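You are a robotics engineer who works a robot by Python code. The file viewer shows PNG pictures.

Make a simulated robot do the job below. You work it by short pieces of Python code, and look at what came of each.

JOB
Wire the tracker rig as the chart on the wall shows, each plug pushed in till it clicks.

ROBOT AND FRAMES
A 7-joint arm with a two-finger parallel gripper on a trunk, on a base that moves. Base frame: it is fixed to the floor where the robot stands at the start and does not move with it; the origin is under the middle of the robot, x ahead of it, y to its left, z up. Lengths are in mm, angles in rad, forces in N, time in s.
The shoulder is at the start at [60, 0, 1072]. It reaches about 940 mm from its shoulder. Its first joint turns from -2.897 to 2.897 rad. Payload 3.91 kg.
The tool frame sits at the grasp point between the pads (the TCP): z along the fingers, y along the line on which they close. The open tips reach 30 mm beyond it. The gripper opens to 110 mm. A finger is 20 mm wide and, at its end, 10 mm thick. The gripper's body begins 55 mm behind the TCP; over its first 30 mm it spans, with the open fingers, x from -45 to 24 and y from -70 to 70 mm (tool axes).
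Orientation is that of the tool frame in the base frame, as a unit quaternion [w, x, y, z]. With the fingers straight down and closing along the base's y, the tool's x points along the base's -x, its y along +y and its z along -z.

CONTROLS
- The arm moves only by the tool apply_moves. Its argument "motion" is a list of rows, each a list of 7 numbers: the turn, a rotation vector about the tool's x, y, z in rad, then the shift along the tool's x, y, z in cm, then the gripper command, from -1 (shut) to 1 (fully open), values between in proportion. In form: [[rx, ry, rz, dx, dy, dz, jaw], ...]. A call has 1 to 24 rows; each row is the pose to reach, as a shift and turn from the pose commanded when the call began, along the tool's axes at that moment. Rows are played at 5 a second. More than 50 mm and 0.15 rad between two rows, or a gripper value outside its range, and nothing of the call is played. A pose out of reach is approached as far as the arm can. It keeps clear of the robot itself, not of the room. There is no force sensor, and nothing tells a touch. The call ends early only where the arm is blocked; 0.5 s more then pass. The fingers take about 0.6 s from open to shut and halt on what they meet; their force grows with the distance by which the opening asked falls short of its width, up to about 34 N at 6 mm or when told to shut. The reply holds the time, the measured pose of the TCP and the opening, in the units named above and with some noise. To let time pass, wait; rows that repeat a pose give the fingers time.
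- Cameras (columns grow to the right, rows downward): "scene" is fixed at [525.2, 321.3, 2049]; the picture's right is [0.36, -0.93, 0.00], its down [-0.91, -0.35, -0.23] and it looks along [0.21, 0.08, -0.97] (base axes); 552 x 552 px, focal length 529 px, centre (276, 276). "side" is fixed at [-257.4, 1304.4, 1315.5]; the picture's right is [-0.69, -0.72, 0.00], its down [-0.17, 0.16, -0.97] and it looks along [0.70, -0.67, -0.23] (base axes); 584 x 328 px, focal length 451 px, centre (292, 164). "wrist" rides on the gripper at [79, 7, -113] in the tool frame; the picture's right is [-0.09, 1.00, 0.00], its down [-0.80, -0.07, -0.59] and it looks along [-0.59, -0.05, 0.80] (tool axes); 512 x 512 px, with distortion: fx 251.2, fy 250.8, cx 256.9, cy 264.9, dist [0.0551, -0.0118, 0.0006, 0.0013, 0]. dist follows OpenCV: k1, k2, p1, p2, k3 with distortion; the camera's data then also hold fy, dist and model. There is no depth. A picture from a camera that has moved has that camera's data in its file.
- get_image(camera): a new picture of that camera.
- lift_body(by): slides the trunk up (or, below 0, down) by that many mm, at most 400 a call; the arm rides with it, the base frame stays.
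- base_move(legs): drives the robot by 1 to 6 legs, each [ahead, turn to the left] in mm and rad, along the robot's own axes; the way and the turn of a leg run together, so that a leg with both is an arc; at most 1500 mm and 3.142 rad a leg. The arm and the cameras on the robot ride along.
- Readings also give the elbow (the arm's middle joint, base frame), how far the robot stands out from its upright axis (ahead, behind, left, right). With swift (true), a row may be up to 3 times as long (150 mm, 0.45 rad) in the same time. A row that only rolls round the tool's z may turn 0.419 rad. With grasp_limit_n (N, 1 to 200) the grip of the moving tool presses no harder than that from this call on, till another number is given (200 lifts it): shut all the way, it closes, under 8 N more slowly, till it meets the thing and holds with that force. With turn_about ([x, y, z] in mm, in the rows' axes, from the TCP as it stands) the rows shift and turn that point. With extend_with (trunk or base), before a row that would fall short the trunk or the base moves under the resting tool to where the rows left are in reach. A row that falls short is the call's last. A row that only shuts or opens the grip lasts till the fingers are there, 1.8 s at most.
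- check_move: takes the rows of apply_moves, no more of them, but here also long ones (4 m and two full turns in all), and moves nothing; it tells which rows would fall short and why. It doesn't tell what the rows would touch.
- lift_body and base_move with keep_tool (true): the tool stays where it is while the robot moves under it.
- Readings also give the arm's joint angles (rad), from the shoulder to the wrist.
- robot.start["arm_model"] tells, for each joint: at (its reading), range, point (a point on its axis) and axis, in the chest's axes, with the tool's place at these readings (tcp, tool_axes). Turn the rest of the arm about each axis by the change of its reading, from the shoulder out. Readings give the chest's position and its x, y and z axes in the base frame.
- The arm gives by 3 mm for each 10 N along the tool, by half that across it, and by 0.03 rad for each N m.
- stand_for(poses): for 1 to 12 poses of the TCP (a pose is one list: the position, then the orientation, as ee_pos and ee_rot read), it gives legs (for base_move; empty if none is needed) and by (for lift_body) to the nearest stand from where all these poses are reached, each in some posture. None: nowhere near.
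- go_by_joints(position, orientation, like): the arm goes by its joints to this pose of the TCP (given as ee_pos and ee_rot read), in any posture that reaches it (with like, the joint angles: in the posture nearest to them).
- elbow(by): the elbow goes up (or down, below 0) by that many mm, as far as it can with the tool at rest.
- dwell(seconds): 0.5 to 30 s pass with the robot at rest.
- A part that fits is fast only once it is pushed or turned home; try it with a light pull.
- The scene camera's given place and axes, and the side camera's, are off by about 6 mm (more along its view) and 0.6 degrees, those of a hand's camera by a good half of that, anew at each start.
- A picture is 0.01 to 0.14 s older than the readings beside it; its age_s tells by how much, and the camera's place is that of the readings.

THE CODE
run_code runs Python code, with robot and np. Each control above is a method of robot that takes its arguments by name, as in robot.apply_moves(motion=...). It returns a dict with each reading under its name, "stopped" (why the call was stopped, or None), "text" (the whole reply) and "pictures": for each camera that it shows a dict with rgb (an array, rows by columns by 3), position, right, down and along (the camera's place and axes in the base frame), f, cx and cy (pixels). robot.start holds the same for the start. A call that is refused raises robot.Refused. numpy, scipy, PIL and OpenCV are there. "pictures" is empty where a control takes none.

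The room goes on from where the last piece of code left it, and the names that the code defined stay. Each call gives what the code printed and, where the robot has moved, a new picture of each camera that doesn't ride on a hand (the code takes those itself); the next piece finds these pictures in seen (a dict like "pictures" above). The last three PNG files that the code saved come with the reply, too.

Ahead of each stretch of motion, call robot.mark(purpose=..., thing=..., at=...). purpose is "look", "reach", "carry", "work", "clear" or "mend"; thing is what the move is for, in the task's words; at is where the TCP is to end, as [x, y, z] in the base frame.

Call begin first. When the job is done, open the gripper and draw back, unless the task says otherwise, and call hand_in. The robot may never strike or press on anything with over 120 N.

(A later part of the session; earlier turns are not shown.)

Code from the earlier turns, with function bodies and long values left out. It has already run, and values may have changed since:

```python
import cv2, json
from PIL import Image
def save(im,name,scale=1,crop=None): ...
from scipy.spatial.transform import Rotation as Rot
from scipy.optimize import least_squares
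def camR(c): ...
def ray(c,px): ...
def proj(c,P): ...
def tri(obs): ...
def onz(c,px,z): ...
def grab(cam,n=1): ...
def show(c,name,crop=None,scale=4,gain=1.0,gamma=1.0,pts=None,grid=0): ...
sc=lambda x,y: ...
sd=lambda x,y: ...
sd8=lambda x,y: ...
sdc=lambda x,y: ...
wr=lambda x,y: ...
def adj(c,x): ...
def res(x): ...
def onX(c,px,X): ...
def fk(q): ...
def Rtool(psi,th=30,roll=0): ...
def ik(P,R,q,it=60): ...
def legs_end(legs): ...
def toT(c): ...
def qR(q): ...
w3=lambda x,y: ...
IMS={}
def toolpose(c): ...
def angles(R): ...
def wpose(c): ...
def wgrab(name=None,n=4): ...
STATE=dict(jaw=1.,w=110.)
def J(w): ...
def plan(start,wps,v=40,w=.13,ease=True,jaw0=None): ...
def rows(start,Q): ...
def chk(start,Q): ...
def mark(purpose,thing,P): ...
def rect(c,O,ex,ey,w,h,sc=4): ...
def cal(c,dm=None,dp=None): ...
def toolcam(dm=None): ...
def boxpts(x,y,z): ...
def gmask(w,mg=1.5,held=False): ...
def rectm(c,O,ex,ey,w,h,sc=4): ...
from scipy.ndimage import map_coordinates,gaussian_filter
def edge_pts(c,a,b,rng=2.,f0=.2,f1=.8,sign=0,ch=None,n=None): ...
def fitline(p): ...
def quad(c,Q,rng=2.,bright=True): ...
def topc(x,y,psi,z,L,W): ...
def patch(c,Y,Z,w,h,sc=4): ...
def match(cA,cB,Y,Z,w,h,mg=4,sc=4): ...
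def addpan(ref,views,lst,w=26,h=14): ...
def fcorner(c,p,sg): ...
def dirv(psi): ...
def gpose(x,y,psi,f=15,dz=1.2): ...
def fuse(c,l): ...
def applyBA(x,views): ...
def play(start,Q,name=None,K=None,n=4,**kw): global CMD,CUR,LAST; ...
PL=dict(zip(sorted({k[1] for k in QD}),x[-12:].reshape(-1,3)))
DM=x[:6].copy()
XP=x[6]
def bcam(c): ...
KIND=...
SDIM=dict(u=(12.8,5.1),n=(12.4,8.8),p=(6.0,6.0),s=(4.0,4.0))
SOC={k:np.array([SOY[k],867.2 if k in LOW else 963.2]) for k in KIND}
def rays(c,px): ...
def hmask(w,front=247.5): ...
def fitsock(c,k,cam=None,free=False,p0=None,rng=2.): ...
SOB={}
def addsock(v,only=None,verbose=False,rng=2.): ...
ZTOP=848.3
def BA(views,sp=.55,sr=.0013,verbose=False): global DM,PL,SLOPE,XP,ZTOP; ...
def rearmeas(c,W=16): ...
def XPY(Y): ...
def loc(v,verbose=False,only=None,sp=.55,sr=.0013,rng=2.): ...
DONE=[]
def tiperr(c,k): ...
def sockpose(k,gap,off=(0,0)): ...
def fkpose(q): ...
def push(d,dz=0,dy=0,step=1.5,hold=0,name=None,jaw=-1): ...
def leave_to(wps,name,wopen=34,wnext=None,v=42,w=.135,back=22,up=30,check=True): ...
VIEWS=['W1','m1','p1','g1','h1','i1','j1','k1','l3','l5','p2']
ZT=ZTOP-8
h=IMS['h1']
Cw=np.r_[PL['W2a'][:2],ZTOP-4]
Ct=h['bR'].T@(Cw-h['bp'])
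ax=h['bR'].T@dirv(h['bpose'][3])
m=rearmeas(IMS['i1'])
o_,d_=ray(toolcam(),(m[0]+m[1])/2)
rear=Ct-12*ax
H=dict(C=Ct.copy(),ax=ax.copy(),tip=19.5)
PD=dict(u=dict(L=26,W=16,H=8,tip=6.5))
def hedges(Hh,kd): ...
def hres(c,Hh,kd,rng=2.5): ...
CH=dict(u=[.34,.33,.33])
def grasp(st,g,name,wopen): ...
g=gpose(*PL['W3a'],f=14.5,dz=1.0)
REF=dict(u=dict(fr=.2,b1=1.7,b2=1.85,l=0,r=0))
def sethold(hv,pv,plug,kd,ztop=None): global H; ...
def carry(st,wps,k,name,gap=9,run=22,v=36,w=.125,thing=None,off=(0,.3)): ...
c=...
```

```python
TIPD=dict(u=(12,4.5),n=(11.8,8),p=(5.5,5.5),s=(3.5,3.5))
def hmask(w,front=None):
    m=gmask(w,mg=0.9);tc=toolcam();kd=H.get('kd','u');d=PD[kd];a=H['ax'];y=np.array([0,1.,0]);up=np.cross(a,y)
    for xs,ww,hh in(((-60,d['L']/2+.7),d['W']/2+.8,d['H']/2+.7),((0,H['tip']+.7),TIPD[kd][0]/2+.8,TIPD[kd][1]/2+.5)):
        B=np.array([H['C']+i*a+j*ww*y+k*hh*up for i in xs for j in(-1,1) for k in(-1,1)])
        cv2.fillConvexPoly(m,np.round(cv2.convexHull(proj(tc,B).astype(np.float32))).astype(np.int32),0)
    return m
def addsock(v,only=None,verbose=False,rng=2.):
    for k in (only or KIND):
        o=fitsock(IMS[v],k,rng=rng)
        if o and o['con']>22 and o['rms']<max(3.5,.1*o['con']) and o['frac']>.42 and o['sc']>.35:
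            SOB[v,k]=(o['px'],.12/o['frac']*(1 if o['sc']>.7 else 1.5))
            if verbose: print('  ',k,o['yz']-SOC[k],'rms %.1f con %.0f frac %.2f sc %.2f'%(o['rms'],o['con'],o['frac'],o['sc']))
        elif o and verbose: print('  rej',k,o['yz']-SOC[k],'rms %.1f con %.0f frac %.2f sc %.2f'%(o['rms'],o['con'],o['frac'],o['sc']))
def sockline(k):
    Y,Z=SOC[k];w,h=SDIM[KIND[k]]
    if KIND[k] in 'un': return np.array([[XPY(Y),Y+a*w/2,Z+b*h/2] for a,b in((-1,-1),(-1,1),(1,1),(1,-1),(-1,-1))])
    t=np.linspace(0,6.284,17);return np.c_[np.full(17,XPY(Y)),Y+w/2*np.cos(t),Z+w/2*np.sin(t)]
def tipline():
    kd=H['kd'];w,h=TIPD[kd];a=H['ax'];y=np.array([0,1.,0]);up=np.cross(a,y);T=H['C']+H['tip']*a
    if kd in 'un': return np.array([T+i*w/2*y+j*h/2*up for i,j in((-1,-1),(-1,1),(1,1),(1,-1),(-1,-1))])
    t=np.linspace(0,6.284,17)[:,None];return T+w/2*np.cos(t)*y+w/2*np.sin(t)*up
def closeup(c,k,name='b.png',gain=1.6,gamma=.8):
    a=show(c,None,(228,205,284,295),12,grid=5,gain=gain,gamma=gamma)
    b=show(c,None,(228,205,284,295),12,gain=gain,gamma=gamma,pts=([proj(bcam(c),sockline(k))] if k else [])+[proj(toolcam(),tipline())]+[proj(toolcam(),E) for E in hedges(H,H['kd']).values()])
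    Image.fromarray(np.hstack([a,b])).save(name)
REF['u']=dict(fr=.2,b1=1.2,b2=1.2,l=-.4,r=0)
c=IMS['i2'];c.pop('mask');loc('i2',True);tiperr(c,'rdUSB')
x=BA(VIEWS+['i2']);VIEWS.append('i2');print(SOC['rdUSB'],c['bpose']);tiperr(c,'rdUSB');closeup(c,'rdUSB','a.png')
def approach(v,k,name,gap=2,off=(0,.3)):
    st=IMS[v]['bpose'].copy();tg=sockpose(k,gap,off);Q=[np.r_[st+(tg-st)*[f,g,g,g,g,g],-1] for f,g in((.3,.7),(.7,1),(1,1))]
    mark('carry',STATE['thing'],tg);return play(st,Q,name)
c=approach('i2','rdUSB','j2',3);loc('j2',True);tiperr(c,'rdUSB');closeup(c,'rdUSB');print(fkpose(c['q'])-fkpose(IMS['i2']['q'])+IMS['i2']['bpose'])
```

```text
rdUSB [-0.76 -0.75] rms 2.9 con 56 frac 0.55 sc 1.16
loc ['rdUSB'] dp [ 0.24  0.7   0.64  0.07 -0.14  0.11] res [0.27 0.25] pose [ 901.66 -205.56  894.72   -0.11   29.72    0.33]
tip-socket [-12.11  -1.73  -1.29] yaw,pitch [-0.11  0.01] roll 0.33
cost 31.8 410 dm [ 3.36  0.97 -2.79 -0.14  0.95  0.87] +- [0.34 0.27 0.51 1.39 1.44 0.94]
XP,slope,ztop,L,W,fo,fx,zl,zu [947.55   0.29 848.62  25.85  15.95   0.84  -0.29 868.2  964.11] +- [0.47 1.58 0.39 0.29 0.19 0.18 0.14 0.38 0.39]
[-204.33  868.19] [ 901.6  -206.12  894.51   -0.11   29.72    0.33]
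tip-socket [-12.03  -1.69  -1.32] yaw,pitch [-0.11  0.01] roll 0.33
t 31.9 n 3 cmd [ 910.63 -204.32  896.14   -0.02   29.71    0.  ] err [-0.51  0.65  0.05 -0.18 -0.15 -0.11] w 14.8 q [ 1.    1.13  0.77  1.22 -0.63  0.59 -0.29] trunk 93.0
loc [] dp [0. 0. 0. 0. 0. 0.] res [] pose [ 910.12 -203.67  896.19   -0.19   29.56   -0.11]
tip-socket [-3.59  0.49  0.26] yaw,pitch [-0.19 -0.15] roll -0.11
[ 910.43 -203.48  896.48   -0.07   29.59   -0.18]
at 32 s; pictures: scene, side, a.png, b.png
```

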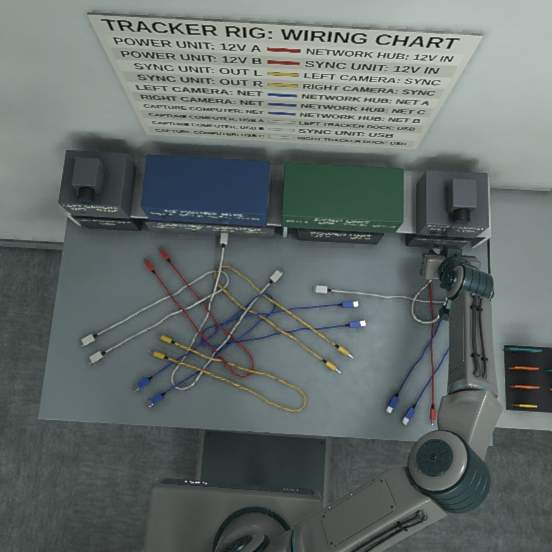

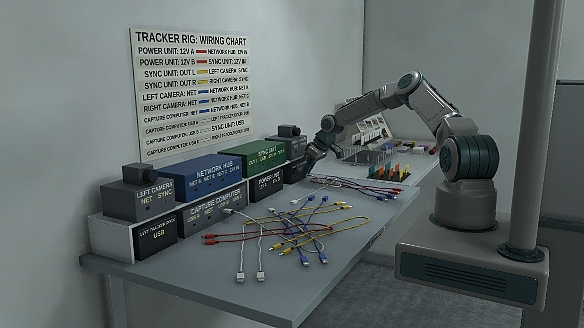

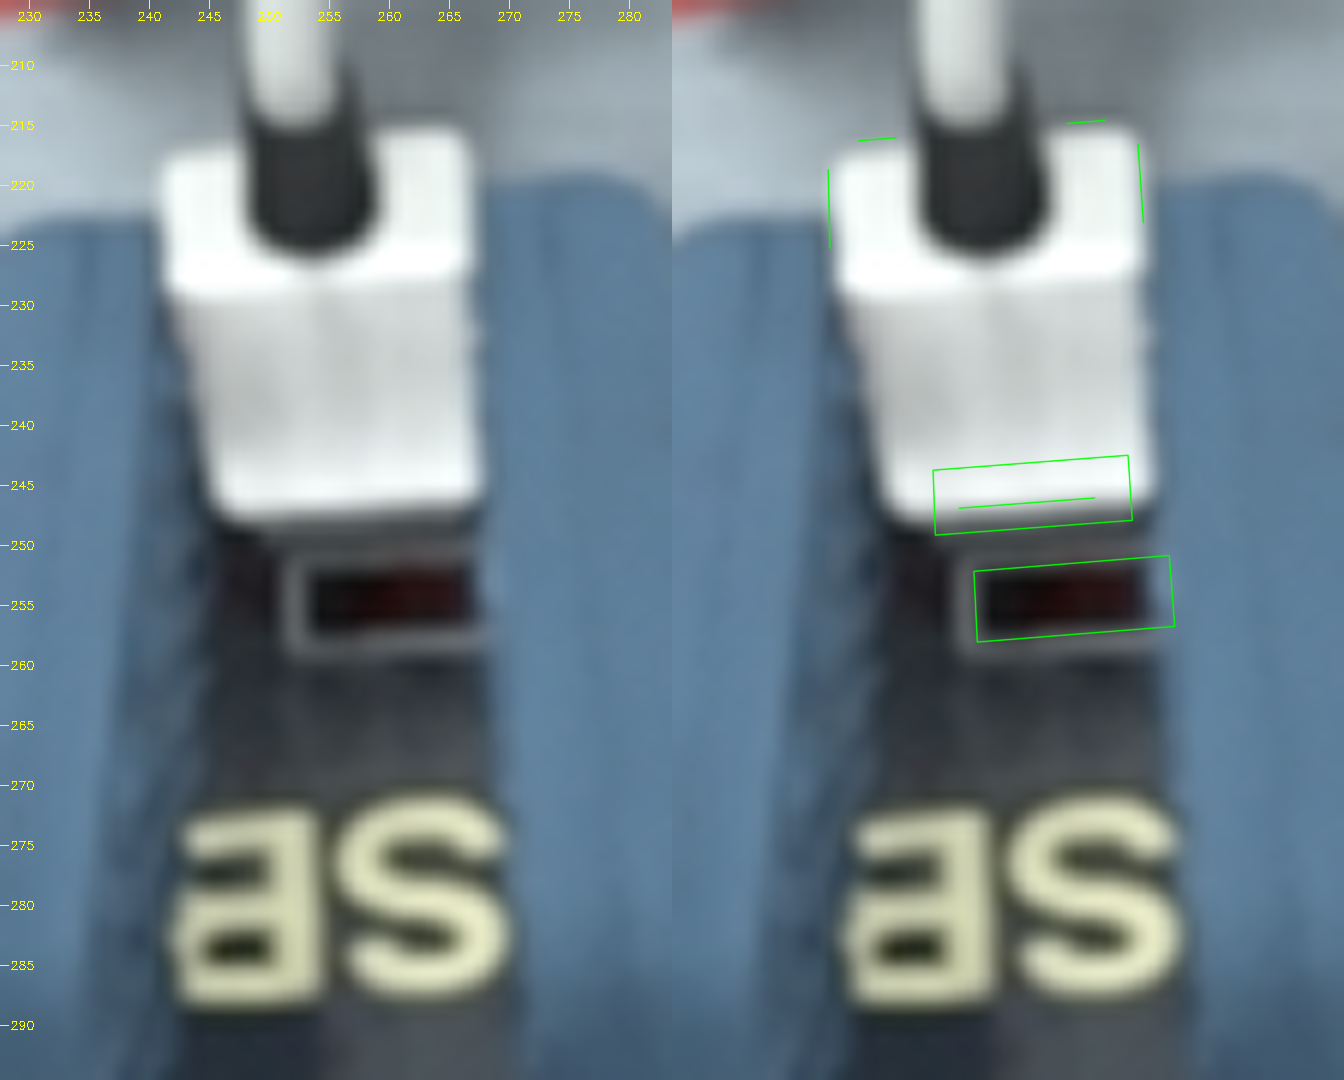

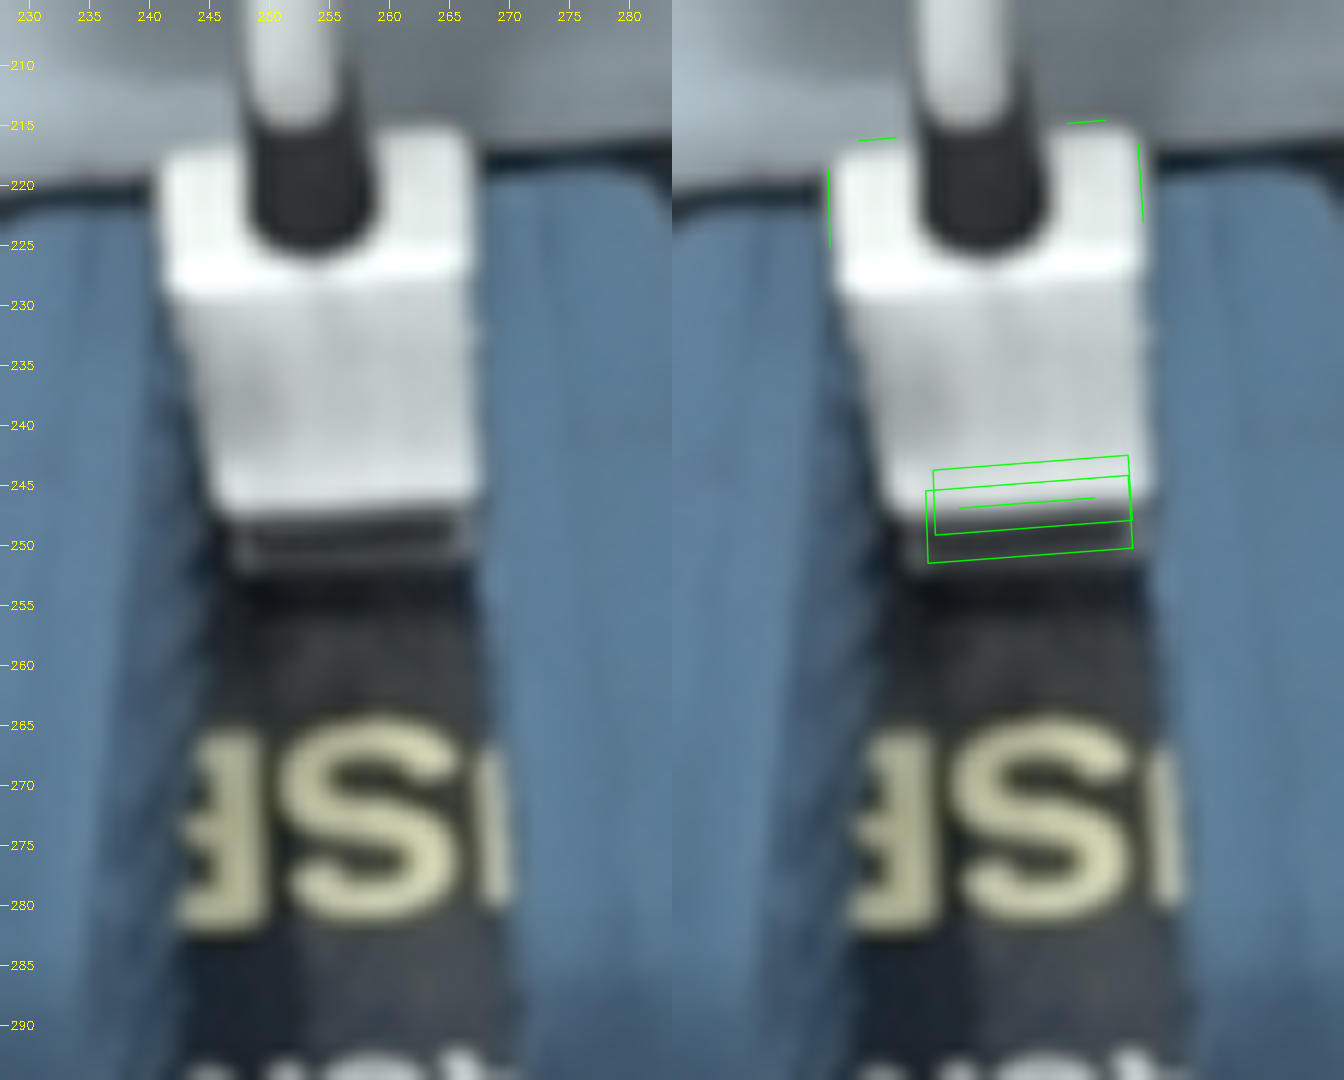

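```python
def track(v,ref,k,verbose=False,fkw=.6):
    c=IMS[v];r0=IMS[ref];c.pop('bp',None);cA=bcam(r0)
    for q in(c,r0):
        if 'mask' not in q: q['mask']=hmask(q['w']) if q.get('held') else gmask(q['w'])
    cA['mask']=r0['mask']
    a=fkpose(c['q'])-fkpose(r0['q'])+r0['bpose'];pa,Ra=a[:3],Rtool(*a[3:])
    cB=cal(c);Y0,Z0=SOC[k];ob=[];X=XPY(Y0)
    cand=[(Y0+dy,Z0+20,8,15) for dy in(-3,0,3)]+[(Y0+dy,Z0+dz,14,15) for dy in list(range(-150,-30,15))+list(range(45,151,15)) for dz in(20,37)]
    for Y,Z,w,h in cand:
        q=(np.array([X,Y,Z])-cA['position'])@camR(cA)
        if q[2]<.7*np.linalg.norm(q): continue
        if patch(cA,Y,Z,w,h)[0].std()<12: continue
        m=match(cA,cB,Y,Z,w,h,mg=3)
        if m and m[1]>.88: ob.append((np.array([XP,Y,Z]),proj(cB,m[0]),.12 if w==8 else .3))
    def f(dp):
        cam=cal(c,DM,dp);r=list(dp[:3]/.55)+list(dp[3:]/.0013)+list((c['tp']+dp[:3]-pa)/fkw)+list((Rot.from_rotvec(dp[3:])*Rot.from_matrix(c['tR']@Ra.T)).as_rotvec()/.0015)
        for P,px,sg in ob: r+=list((proj(cam,P)-px)/sg)
        return np.array(r)
    o=least_squares(f,np.zeros(6),loss='soft_l1',x_scale='jac');dp=o.x
    c['bp']=c['tp']+dp[:3];c['bR']=Rot.from_rotvec(dp[3:]).as_matrix()@c['tR'];c['bpose']=np.r_[c['bp'],angles(c['bR'])]
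    print('track n',len(ob),'centre',sum(s_<.2 for _,_,s_ in ob),'dp',dp[:3],'maxres %.1f'%(np.abs(o.fun[12:]).max() if ob else 0),'pose',c['bpose']);return tiperr(c,k)
e=track('j2','i2','rdUSB')
def insert(v,k,name,over=6.5,off=(0,.3),step=2.2):
    st=IMS[v]['bpose'].copy();d=PD[H['kd']]['tip'];g0=sockpose(k,0,off)[0]-st[0];tg=sockpose(k,-d,off)
    gs=[g0-.4*g0]+list(np.linspace(0,-d-over,int(np.ceil((d+over)/step))+1))
    Q=[np.r_[sockpose(k,g,off),-1] for g in gs]
    mark('work',STATE['thing'],tg);return play(st,Q,name,K=0)
if np.abs(e[1:]-[0,.3]).max()<.6:
    c=insert('j2','rdUSB','l2');track('l2','i2','rdUSB');print({k:round(e-REF['u'][k],2) for k,e in hres(c,H,'u').items()});closeup(c,'rdUSB')
```

```text
track n 5 centre 1 dp [ 0.32  0.15 -0.03] maxres 9.0 pose [ 910.44 -203.52  896.16   -0.22   29.57   -0.09]
tip-socket [-3.26  0.64  0.24] yaw,pitch [-0.22 -0.14] roll -0.09
at 32 s; pictures: none, as the robot has not moved
```

```python
def hr(c): print('hold',{k:round(e-REF[H['kd']][k],2) for k,e in hres(c,H,H['kd']).items()})
c=insert('j2','rdUSB','l2');track('l2','i2','rdUSB');hr(c);closeup(c,'rdUSB')
```

```text
t 33.6 n 8 cmd [ 926.63 -204.32  896.14   -0.02   29.71    0.  ] err [-6.56 -0.88  0.23 -0.11 -1.16  0.05] w 14.8 q [ 0.97  1.15  0.77  1.15 -0.62  0.64 -0.3 ] trunk 93.0
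track n 2 centre 1 dp [0.1  0.98 0.4 ] maxres 7.5 pose [ 920.17 -204.22  896.77   -0.12   28.54    0.04]
tip-socket [5.96 0.06 0.25] yaw,pitch [-0.12 -1.17] roll 0.04
hold {'fr': 0.1, 'b1': -0.7, 'b2': -0.8, 'l': -0.05, 'r': 0.0}
at 34 s; pictures: scene, side, b.png
```

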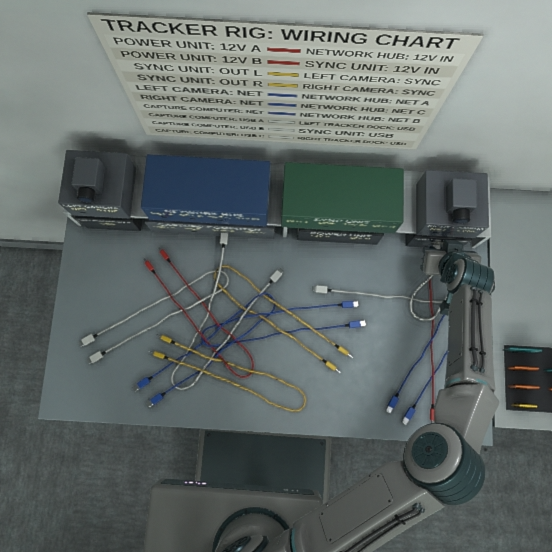

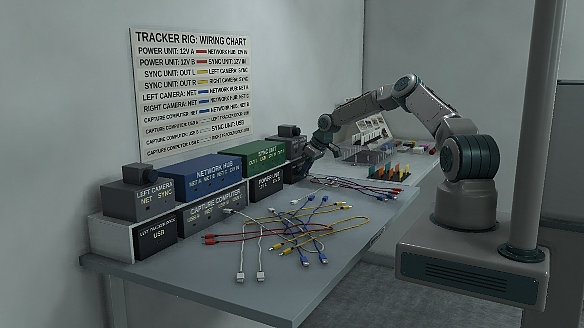

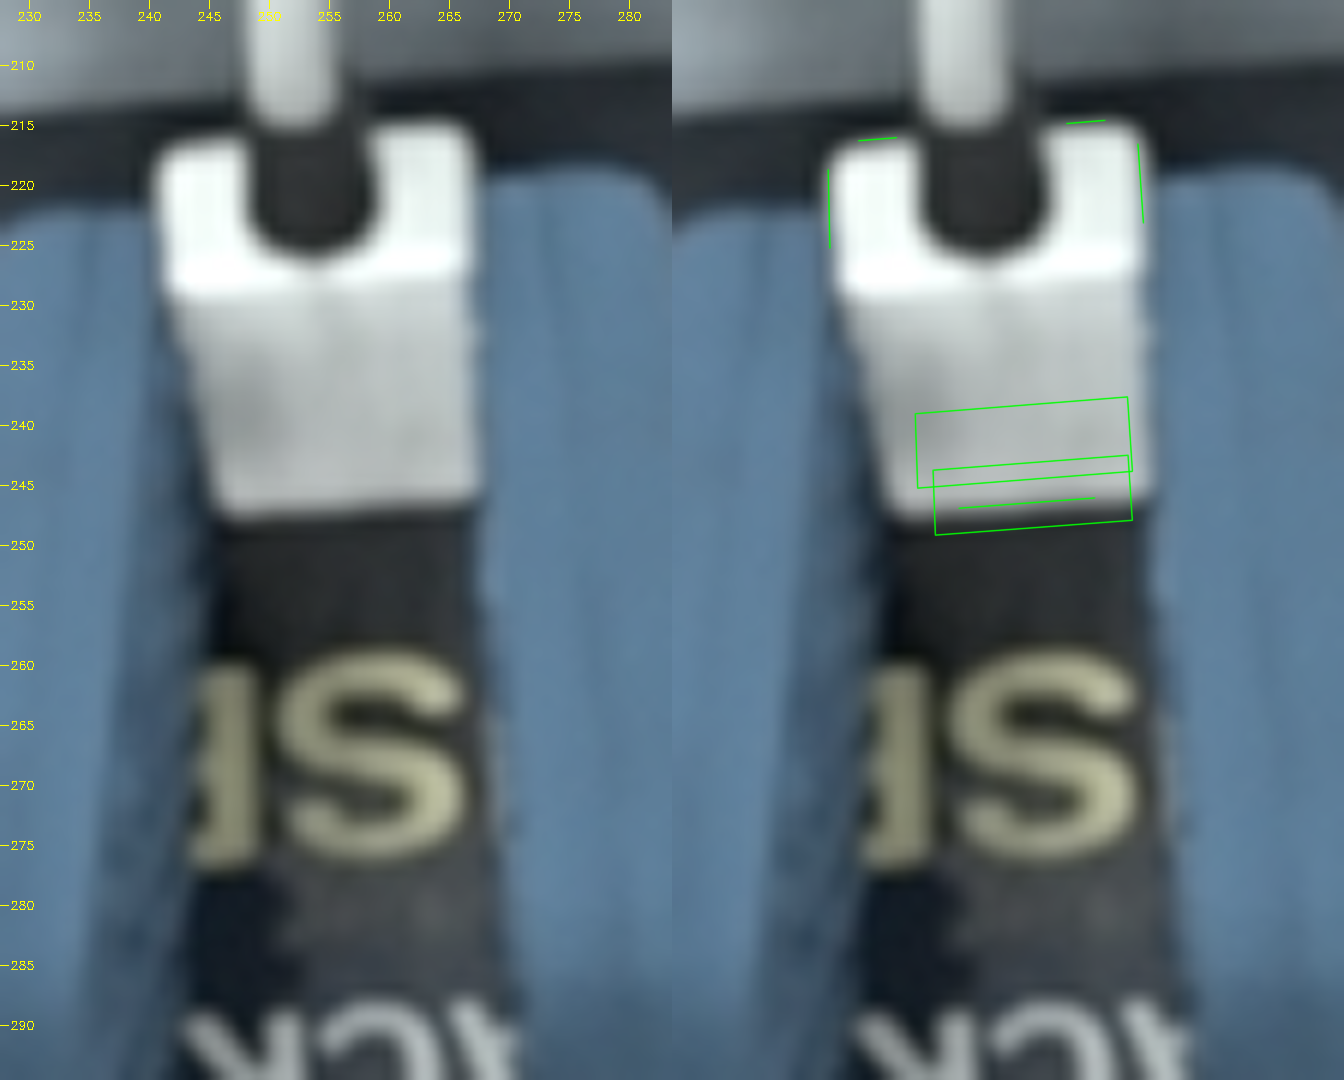

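```python
def pull(v,ref,k,name,extra=2.3):
    d=IMS[v]['bpose'][0]-.5-extra-CMD[0]
    c=push(d,step=3.2,name=name);e=track(name,ref,k);hr(c);return e
pull('l2','i2','rdUSB','n2')
```

```text
t 34.7 n 3 cmd [ 917.37 -204.32  896.14   -0.02   29.71    0.  ] err [ 3.09 -0.8  -0.07 -0.26  0.01 -0.35] w 14.8 q [ 1.    1.15  0.81  1.18 -0.68  0.62 -0.27] trunk 93.0
track n 2 centre 1 dp [-1.17  1.15  0.21] maxres 8.8 pose [ 919.29 -203.98  896.29   -0.27   29.76   -0.32]
tip-socket [5.68 0.03 0.47] yaw,pitch [-0.27  0.05] roll -0.32
hold {'fr': 0.2, 'b1': -0.7, 'b2': -0.9, 'l': 0.0, 'r': -0.0}
at 35 s; pictures: scene, side
```

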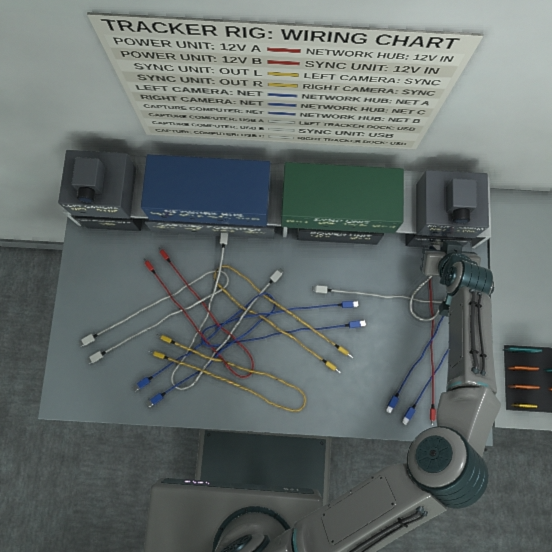

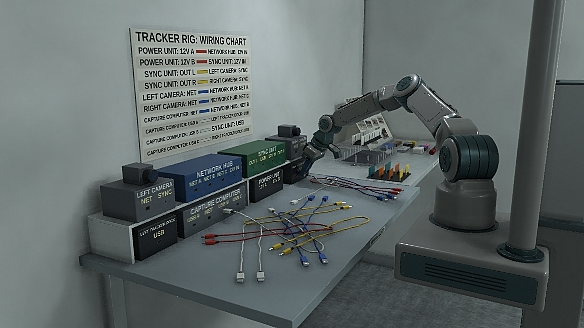

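```python
DONE.append('rdUSB')
def findwhite(c,p0,rng=8):
    cam=bcam(c);g=gaussian_filter(c['f32'].min(2),.7);gy,gx=np.gradient(g)
    fs=np.linspace(.15,.85,7)[:,None]
    def score(p):
        Q=proj(cam,topc(*p,ZTOP,25.85,15.95));cen=Q.mean(0);s_=0
        for i in range(4):
            a,b=Q[i],Q[(i+1)%4];t=b-a;n=np.array([-t[1],t[0]])/np.linalg.norm(t);n*=np.sign(n@(cen-a));P=a+fs*t
            s_+=np.sqrt(max(0,np.mean(map_coordinates(gx,P.T[::-1],order=1)*n[0]+map_coordinates(gy,P.T[::-1],order=1)*n[1])))
        return s_
    d=dirv(p0[2]);l=np.array([-d[1],d[0]])
    p=max(([*(np.array(p0[:2])+a*d[:2]+b*l),p0[2]+e] for a in np.arange(-rng,rng+.1,1.) for b in np.arange(-rng,rng+.1,1.) for e in(-8,-4,0,4,8)),key=score)
    Q=quad(c,proj(cam,topc(*p,ZTOP,25.85,15.95)),1.5)
    o=least_squares(lambda v:(proj(cam,topc(*v,ZTOP,25.85,15.95))-Q).ravel(),p);print('white plug',o.x,'res',np.abs(o.fun).max().round(2))
    c['ovl']=[np.vstack([Q,Q[:1]])];return o.x
def preview(c,name='a.png'):
    a=show(c,None,(0,0,512,310),2,gain=1.15);b=show(c,None,(203,140,305,243),6,gain=1.3,grid=10,pts=c.get('ovl'))
    h=min(a.shape[0],b.shape[0]);Image.fromarray(np.hstack([a[:h],b[:h]])).save(name)
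STATE.update(next='white cable plug',sock=None)
g=gpose(*PL['W3b'],dz=40)
c=leave_to([[850,-80,960,50,30],g+[0,0,25,0,0,0],g],'p3')
loc('p3',True,rng=4);P3=findwhite(c,PL['W3b']);preview(c);print(LAST['elbow'])
```

```text
t 38.9 n 15 cmd [832.06  38.45 911.78  87.26  30.     0.  ] err [-0.05  0.75  0.52  0.   -0.17 -0.09] w 33.7 q [ 1.06  1.27  1.26  1.49 -0.7   1.15 -1.39] trunk 93.0
   pwA [ 0.89 -0.51] rms 1.5 con 51 frac 1.00 sc 1.01
loc ['pwA'] dp [ 0.42 -0.24  0.08 -0.04 -0.14 -0.19] res [-0.27  0.01] pose [832.42  38.95 912.38  87.26  29.83  -0.1 ]
white plug [832.91  53.34  87.89] res 0.33
[511.1, 20.2, 1170.6]
at 39 s; pictures: scene, side, a.png
```

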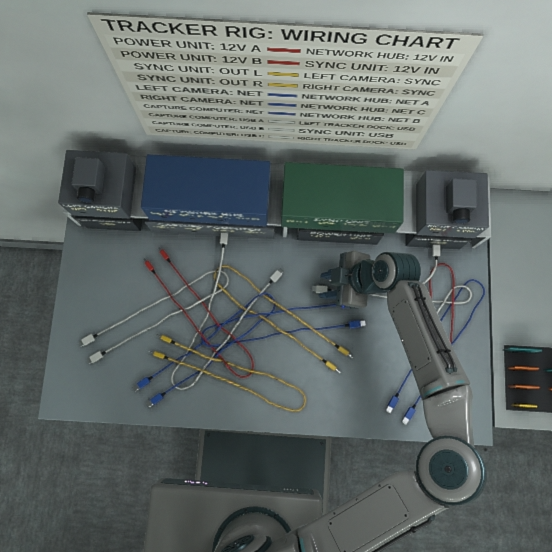

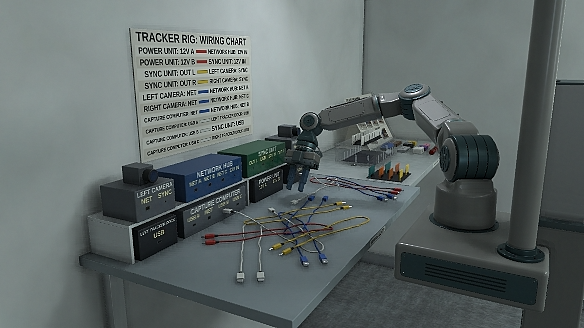

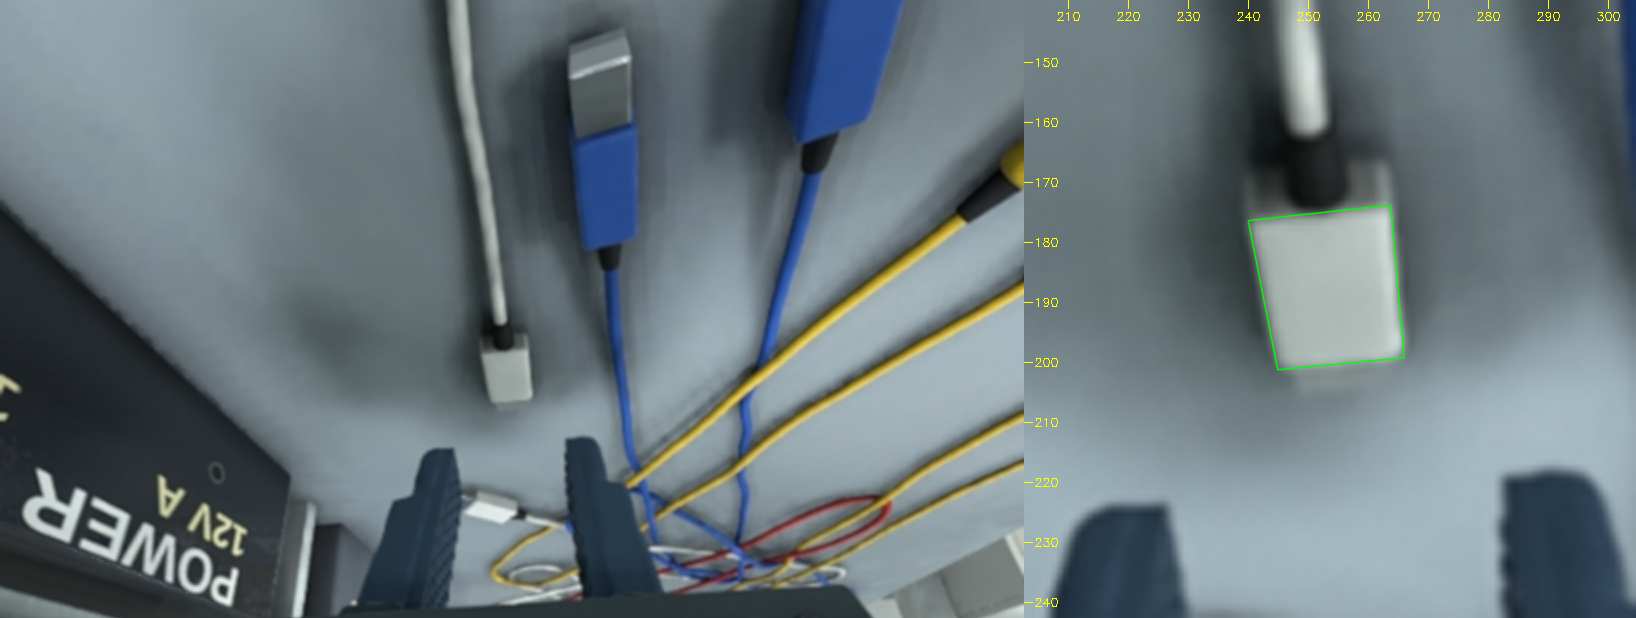

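```python
ZT=ZTOP-8
def pick(pv,plug,kd,hv,wopen,f=14.5,dz=1.0):
    g=gpose(*plug,f=f,dz=dz);st=IMS[pv]['bpose'].copy();st[3]=g[3]+(st[3]-g[3]+180)%360-180
    c=grasp(st,g,hv,wopen);sethold(hv,pv,plug,kd);ps=c['bpose'];ps[3]=g[3]+(ps[3]-g[3]+180)%360-180
    return c
c=pick('p3',P3,'u','h3',32)
if 14<LAST['gripper_width']<16:
    c=carry(IMS['h3']['bpose'],[[828,45,920,87,30],[775,170,925,70,30],[785,300,915,35,30],[850,235,905,0,30]],'ccC','i3',thing='white cable plug to CAPTURE COMPUTER: USB C')
    loc('i3',True,rng=4);tiperr(c,'ccC');hr(c);show(c,'a.png',(0,0,512,340),3,gain=1.1);closeup(c,'ccC')
```

```text
t 40.8 n 7 cmd [832.38  38.85 872.62  87.89  30.     0.  ] err [-0.16 -0.47 -0.   -0.15  0.3  -0.06] w 14.9 q [ 1.05  1.33  1.21  1.48 -0.73  1.11 -1.43] trunk 93.0
pose [832.43  37.19 872.33  87.67  30.27  -0.03] fwd 16.16 down 27.72
res-ref {'fr': -0.2, 'b1': -1.2, 'b2': -0.8, 'l': 0.1, 'r': -0.3}
t 45.1 n 20 cmd [902.9  215.16 896.18  -0.02  30.27   0.  ] err [ 0.2  -0.26 -0.83  0.33  0.11 -0.04] w 14.9 q [-0.12  0.71 -0.02  1.8  -0.28  0.1   0.36] trunk 93.0
elbow [476.6, 361.5, 1334.4]
   ccNET [-0.99  0.64] rms 3.1 con 75 frac 1.00 sc 1.25
  rej ccC [-0.23  0.58] rms 2.7 con 50 frac 0.42 sc 1.17
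   pwA [0.72 0.48] rms 2.5 con 76 frac 1.00 sc 1.15
loc ['ccNET', 'pwA'] dp [-0.96  0.14 -0.06 -0.16  0.09  0.17] res [ 0.22 -0.21 -0.16  0.02] pose [902.14 215.03 895.29   0.32  30.37  -0.05]
tip-socket [-9.71  0.07 -0.53] yaw,pitch [0.32 0.1 ] roll -0.05
hold {'fr': -0.4, 'b1': -1.2, 'b2': -1.5, 'l': 0.1, 'r': 0.05}
at 45 s; pictures: scene, side, a.png, b.png
```

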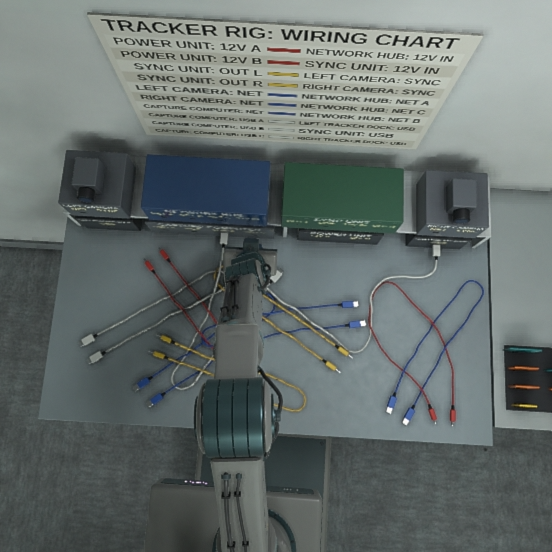

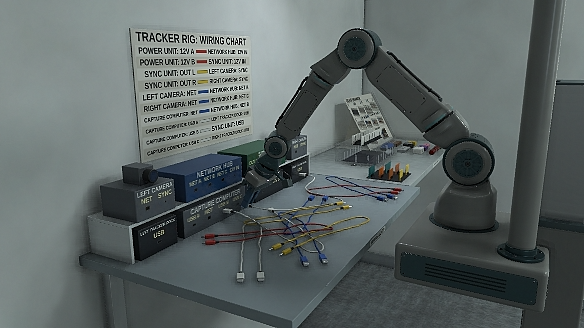

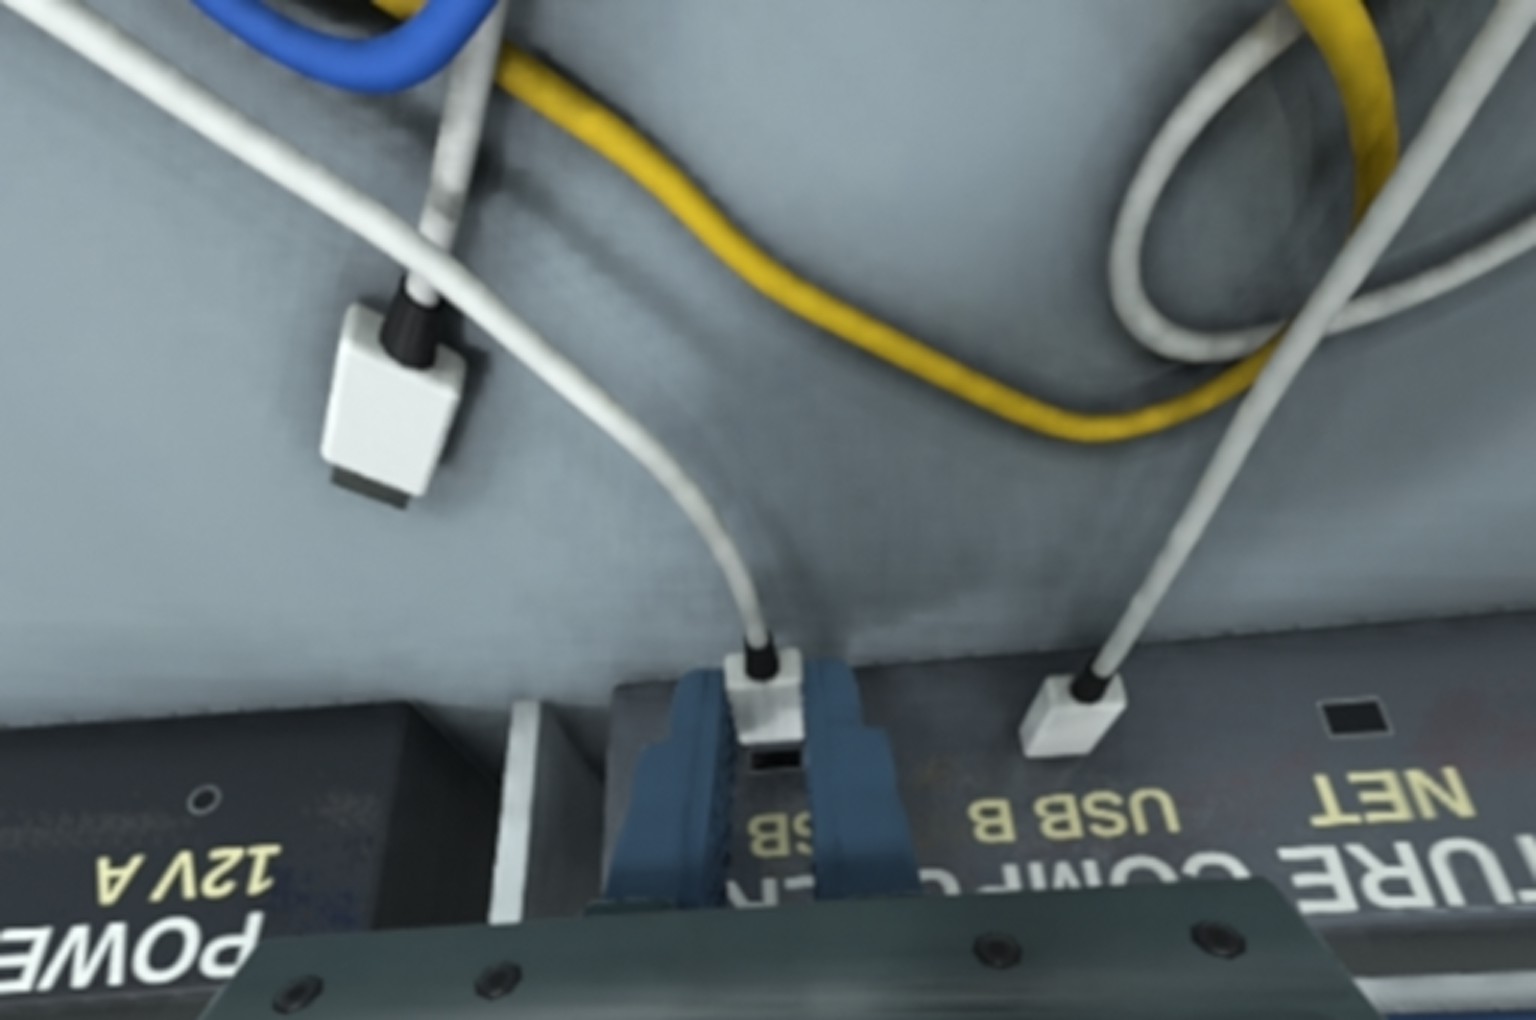

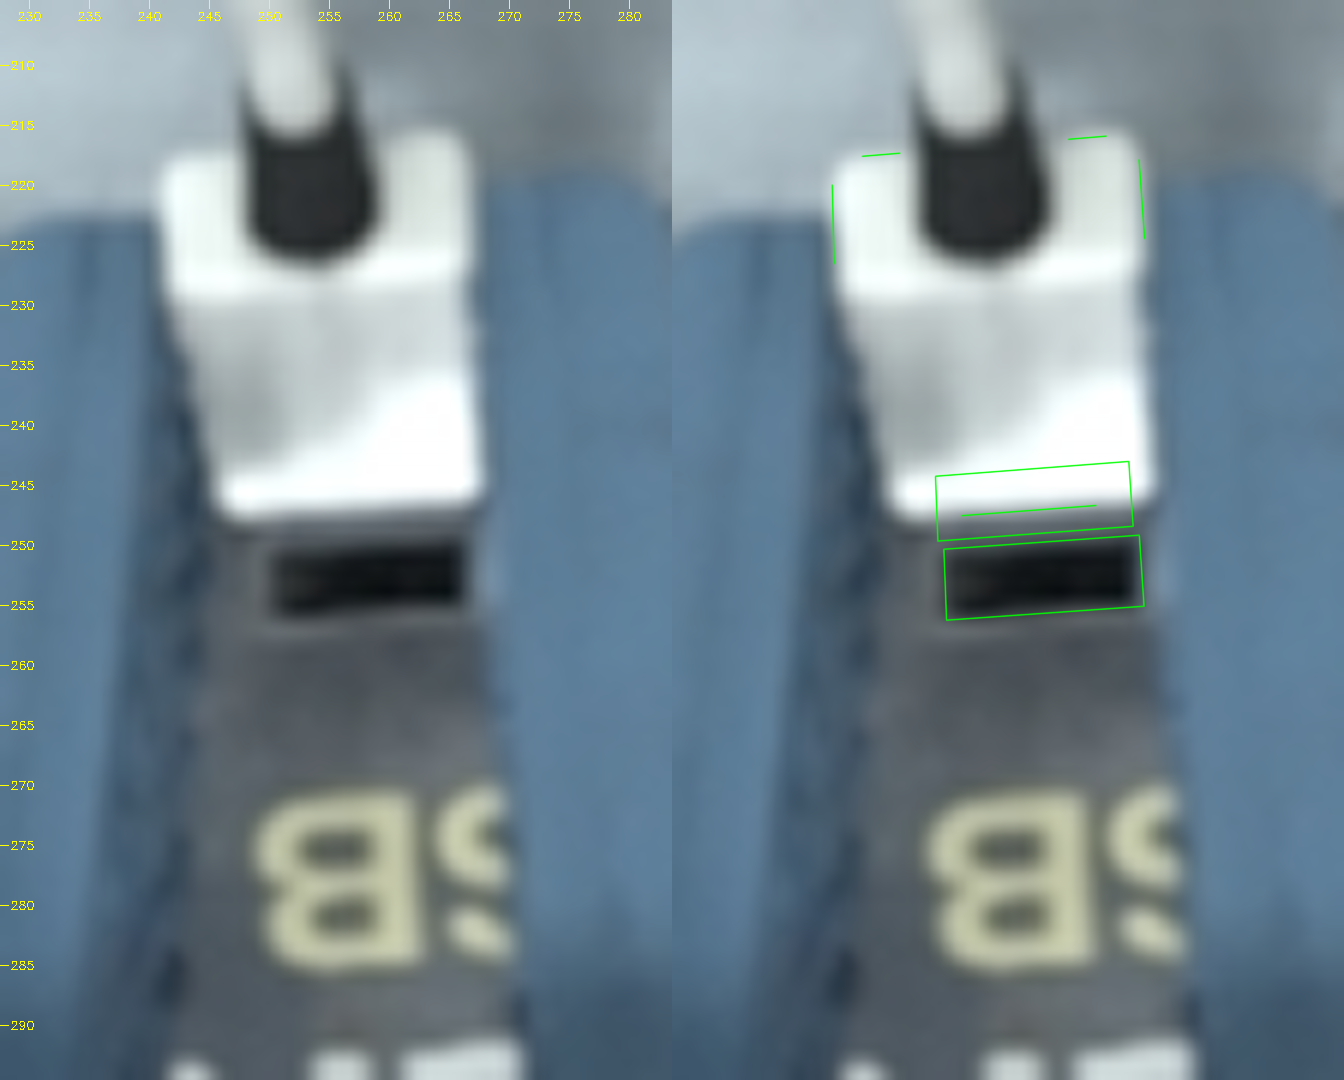

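```python
REF['u']=dict(fr=.35,b1=.95,b2=.9,l=-.4,r=0)
def refine(c,sf=.9,sd_=.35,sp=.4,sl=.15):
    kd=H['kd'];m=hres(c,H,kd);tc=toolcam();a0=H['ax'];y=np.array([0,1.,0]);up=np.cross(a0,y)
    E0={k:proj(tc,E) for k,E in hedges(H,kd).items()}
    def mk(v): return dict(H,C=H['C']+v[0]*a0+v[1]*up+v[3]*y,ax=a0*np.cos(np.radians(v[2]))+up*np.sin(np.radians(v[2])))
    def f(v):
        r=[v[0]/sf,v[1]/sd_,v[2]/sp,v[3]/sl]
        for k,E in hedges(mk(v),kd).items():
            if np.isnan(m[k]): continue
            a,b=E0[k];t=(b-a)/np.linalg.norm(b-a);nn=np.array([-t[1],t[0]]);r.append(((proj(tc,E).mean(0)-(a+b)/2)@nn-(m[k]-REF[kd][k]))/(.25 if k=='fr' else .45))
        return r
    o=least_squares(f,np.zeros(4),loss='soft_l1');H.update(mk(o.x));print('refine fwd,up,pitch,lat',o.x);hr(c)
_patch=patch
def textured(c,Y,Z,w,h):
    a=_patch(c,Y,Z,w,h)[0];gy,gx=np.gradient(a);ev=np.linalg.eigvalsh([[np.mean(gx*gx),np.mean(gx*gy)],[np.mean(gx*gy),np.mean(gy*gy)]]);return ev[0]>1.5 and ev[0]>.12*ev[1]
import inspect
def track(v,ref,k,verbose=False,fkw=.7):
    c=IMS[v];r0=IMS[ref];c.pop('bp',None);cA=bcam(r0)
    for q in(c,r0):
        if 'mask' not in q: q['mask']=hmask(q['w']) if q.get('held') else gmask(q['w'])
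    cA['mask']=r0['mask']
    a=fkpose(c['q'])-fkpose(r0['q'])+r0['bpose'];pa,Ra=a[:3],Rtool(*a[3:])
    cB=cal(c);Y0,Z0=SOC[k];ob=[];X=XPY(Y0)
    cand=[(Y0+dy,Z0+20,8,15) for dy in(-3,-1.5,0,1.5,3)]+[(Y0+dy,Z0+dz,14,15) for dy in list(range(-150,-30,15))+list(range(45,151,15)) for dz in(20,37)]
    for Y,Z,w,h in cand:
        q=(np.array([X,Y,Z])-cA['position'])@camR(cA)
        if q[2]<.7*np.linalg.norm(q) or not textured(cA,Y,Z,w,h): continue
        m=match(cA,cB,Y,Z,w,h,mg=3)
        if m and m[1]>.9: ob.append((np.array([XP,Y,Z]),proj(cB,m[0]),.15 if w==8 else .3))
    def f(dp):
        cam=cal(c,DM,dp);r=list(dp[:3]/.55)+list(dp[3:]/.0013)+list((c['tp']+dp[:3]-pa)/fkw)+list((Rot.from_rotvec(dp[3:])*Rot.from_matrix(c['tR']@Ra.T)).as_rotvec()/.0015)
        for P,px,sg in ob: r+=list((proj(cam,P)-px)/sg)
        return np.array(r)
    o=least_squares(f,np.zeros(6),loss='soft_l1',x_scale='jac');dp=o.x
    c['bp']=c['tp']+dp[:3];c['bR']=Rot.from_rotvec(dp[3:]).as_matrix()@c['tR'];c['bpose']=np.r_[c['bp'],angles(c['bR'])];c['nt']=len(ob)
    print('track n',len(ob),'centre',sum(s_<.2 for _,_,s_ in ob),'dp',dp[:3],'maxres %.1f'%(np.abs(o.fun[12:]).max() if ob else 0),'pose',c['bpose']);return tiperr(c,k)
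def finish(n,k,off=(0,.3),tol=.75,over=6.5):
    i,j,l,m=[a+str(n) for a in 'ijln'];tipL=PD[H['kd']]['tip']
    c=approach(i,k,j,2.5,off);e=track(j,i,k)
    if np.abs(e[1:]-off).max()>tol or c['nt']==0: closeup(c,k);print('not centred');return False
    c=insert(j,k,l,over,off);e=track(l,i,k);hr(c);closeup(c,k)
    if e[0]<tipL-1.1: print('not home');return False
    e2=pull(l,i,k,m)
    ok=e2[0]+(e2[2]-e[2])/.47>e[0]-.6
    print('HOLDS' if ok else 'CAME OUT')
    if ok: DONE.append(k)
    return ok
refine(IMS['i3']);c=IMS['i3'];c.pop('mask');loc('i3',True);tiperr(c,'ccC')
finish(3,'ccC')
```

```text
refine fwd,up,pitch,lat [-0.78 -0.11  0.1   0.  ]
hold {'fr': 0.05, 'b1': -0.05, 'b2': -0.3, 'l': -0.05, 'r': 0.0}
   ccNET [-0.99  0.64] rms 3.1 con 75 frac 1.00 sc 1.25
   ccC [-0.25  0.61] rms 2.7 con 50 frac 0.44 sc 1.17
   pwA [0.72 0.48] rms 2.5 con 76 frac 1.00 sc 1.15
loc ['ccNET', 'ccC', 'pwA'] dp [-0.96  0.22 -0.08 -0.27  0.09 -0.08] res [ 0.05 -0.1   0.39 -0.22 -0.35  0.13] pose [902.14 215.11 895.27   0.31  30.37  -0.05]
tip-socket [-10.49   0.13  -0.62] yaw,pitch [0.31 0.2 ] roll -0.05
t 46.0 n 3 cmd [910.23 215.15 896.32  -0.02  30.17   0.  ] err [-0.6   1.78  0.58 -0.22 -0.19 -0.13] w 15.0 q [-0.12  0.73 -0.02  1.77 -0.28  0.14  0.36] trunk 93.0
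track n 15 centre 3 dp [ 0.22 -0.8   0.5 ] maxres 0.7 pose [909.86 216.13 897.4   -0.19  29.92  -0.08]
tip-socket [-2.99  0.83  1.23] yaw,pitch [-0.19 -0.25] roll -0.08
not centred
at 46 s; pictures: scene, side, b.png
```

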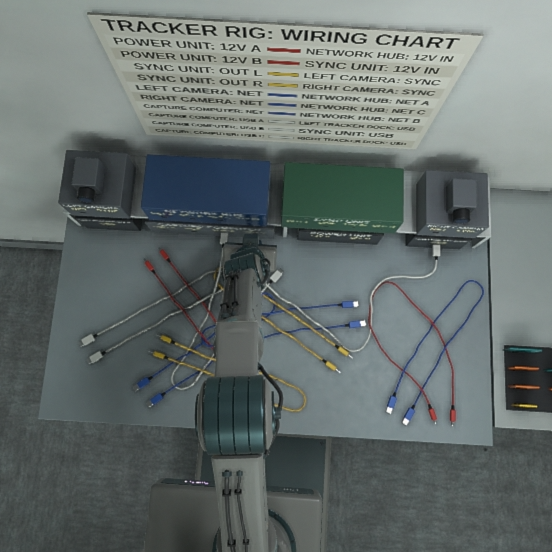

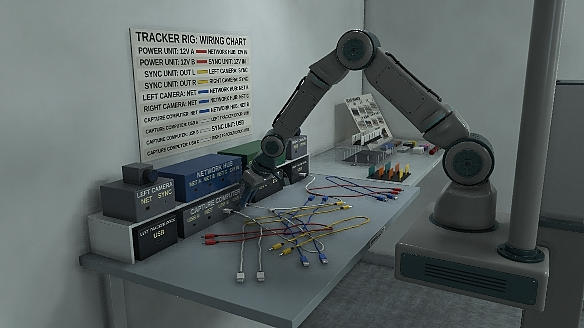

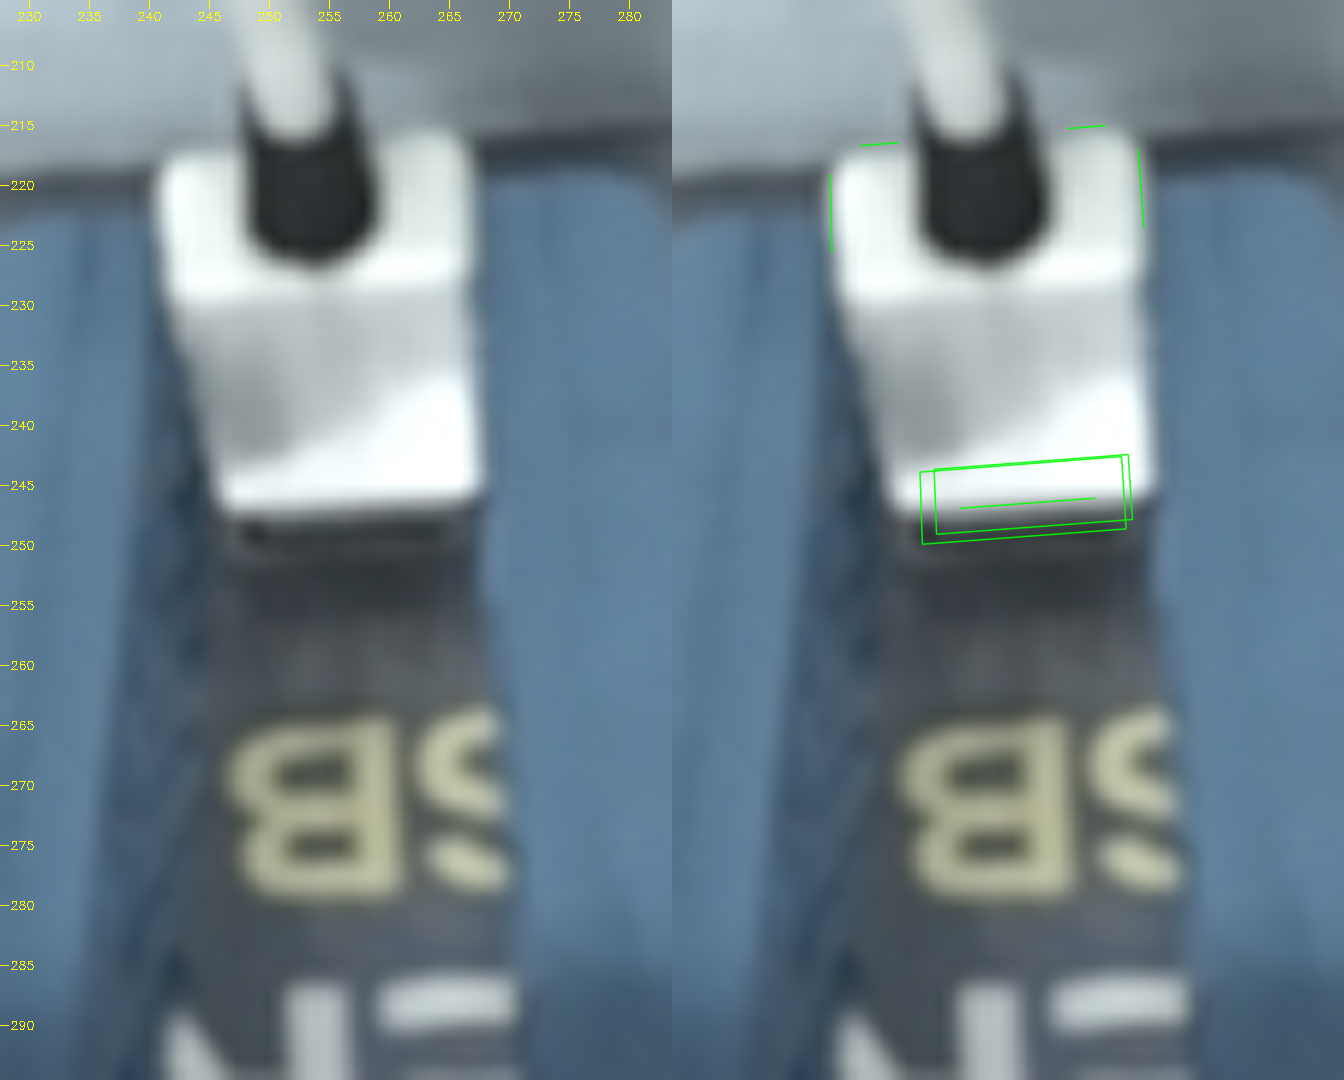

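```python
def insert(v,k,name,over=6.5,off=(0,.3),step=2.2):
    st=IMS[v]['bpose'].copy();d=PD[H['kd']]['tip'];g0=sockpose(k,0,off)[0]-st[0];tg=sockpose(k,-d,off)
    gs=[.7*g0,.3*g0]+list(np.linspace(-.6,-d-over,int(np.ceil((d+over)/step))))
    Q=[np.r_[sockpose(k,g,off),-1] for g in gs]
    mark('work',STATE['thing'],tg);return play(st,Q,name,K=0)
def finish(n,k,off=(0,.3),tol=1.25,over=6.5,skip=False):
    i,j,l,m=[a+str(n) for a in 'ijln'];tipL=PD[H['kd']]['tip']
    if not skip:
        c=approach(i,k,j,3,off);e=track(j,i,k)
        if np.abs(e[1:]-off).max()>tol or c['nt']==0: closeup(c,k);print('not centred');return False
    c=insert(j,k,l,over,off);e=track(l,i,k);hr(c);closeup(c,k)
    if e[0]<tipL-1.1: print('not home');return False
    e2=pull(l,i,k,m)
    ok=e2[0]+(e2[2]-e[2])/.47>e[0]-.7
    print('HOLDS' if ok else 'CAME OUT')
    if ok: DONE.append(k)
    return ok
finish(3,'ccC',skip=True)
```

```text
t 48.0 n 8 cmd [925.73 215.15 896.32  -0.02  30.17   0.  ] err [-6.7   0.29  0.74  0.16 -0.77 -0.25] w 14.9 q [-0.1   0.75  0.01  1.72 -0.28  0.17  0.35] trunk 93.0
track n 13 centre 2 dp [ 0.39 -0.22  0.07] maxres 1.2 pose [919.42 215.22 897.12   0.14  29.36  -0.22]
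tip-socket [6.3  0.05 0.62] yaw,pitch [ 0.13 -0.8 ] roll -0.22
hold {'fr': -0.35, 'b1': -0.25, 'b2': -0.4, 'l': 0.05, 'r': 0.05}
t 48.8 n 3 cmd [916.62 215.15 896.32  -0.02  30.17   0.  ] err [ 2.45  0.58 -0.58  0.32  0.22 -0.05] w 14.9 q [-0.1   0.74 -0.01  1.74 -0.28  0.14  0.35] trunk 93.0
track n 14 centre 3 dp [-0.12 -0.71  0.84] maxres 1.0 pose [918.95 215.03 896.58   0.29  30.36  -0.03]
tip-socket [6.31 0.04 0.68] yaw,pitch [0.29 0.19] roll -0.03
hold {'fr': -0.35, 'b1': -0.15, 'b2': -0.5, 'l': 0.1, 'r': 0.05}
HOLDS
at 49 s; pictures: scene, side, b.png
```

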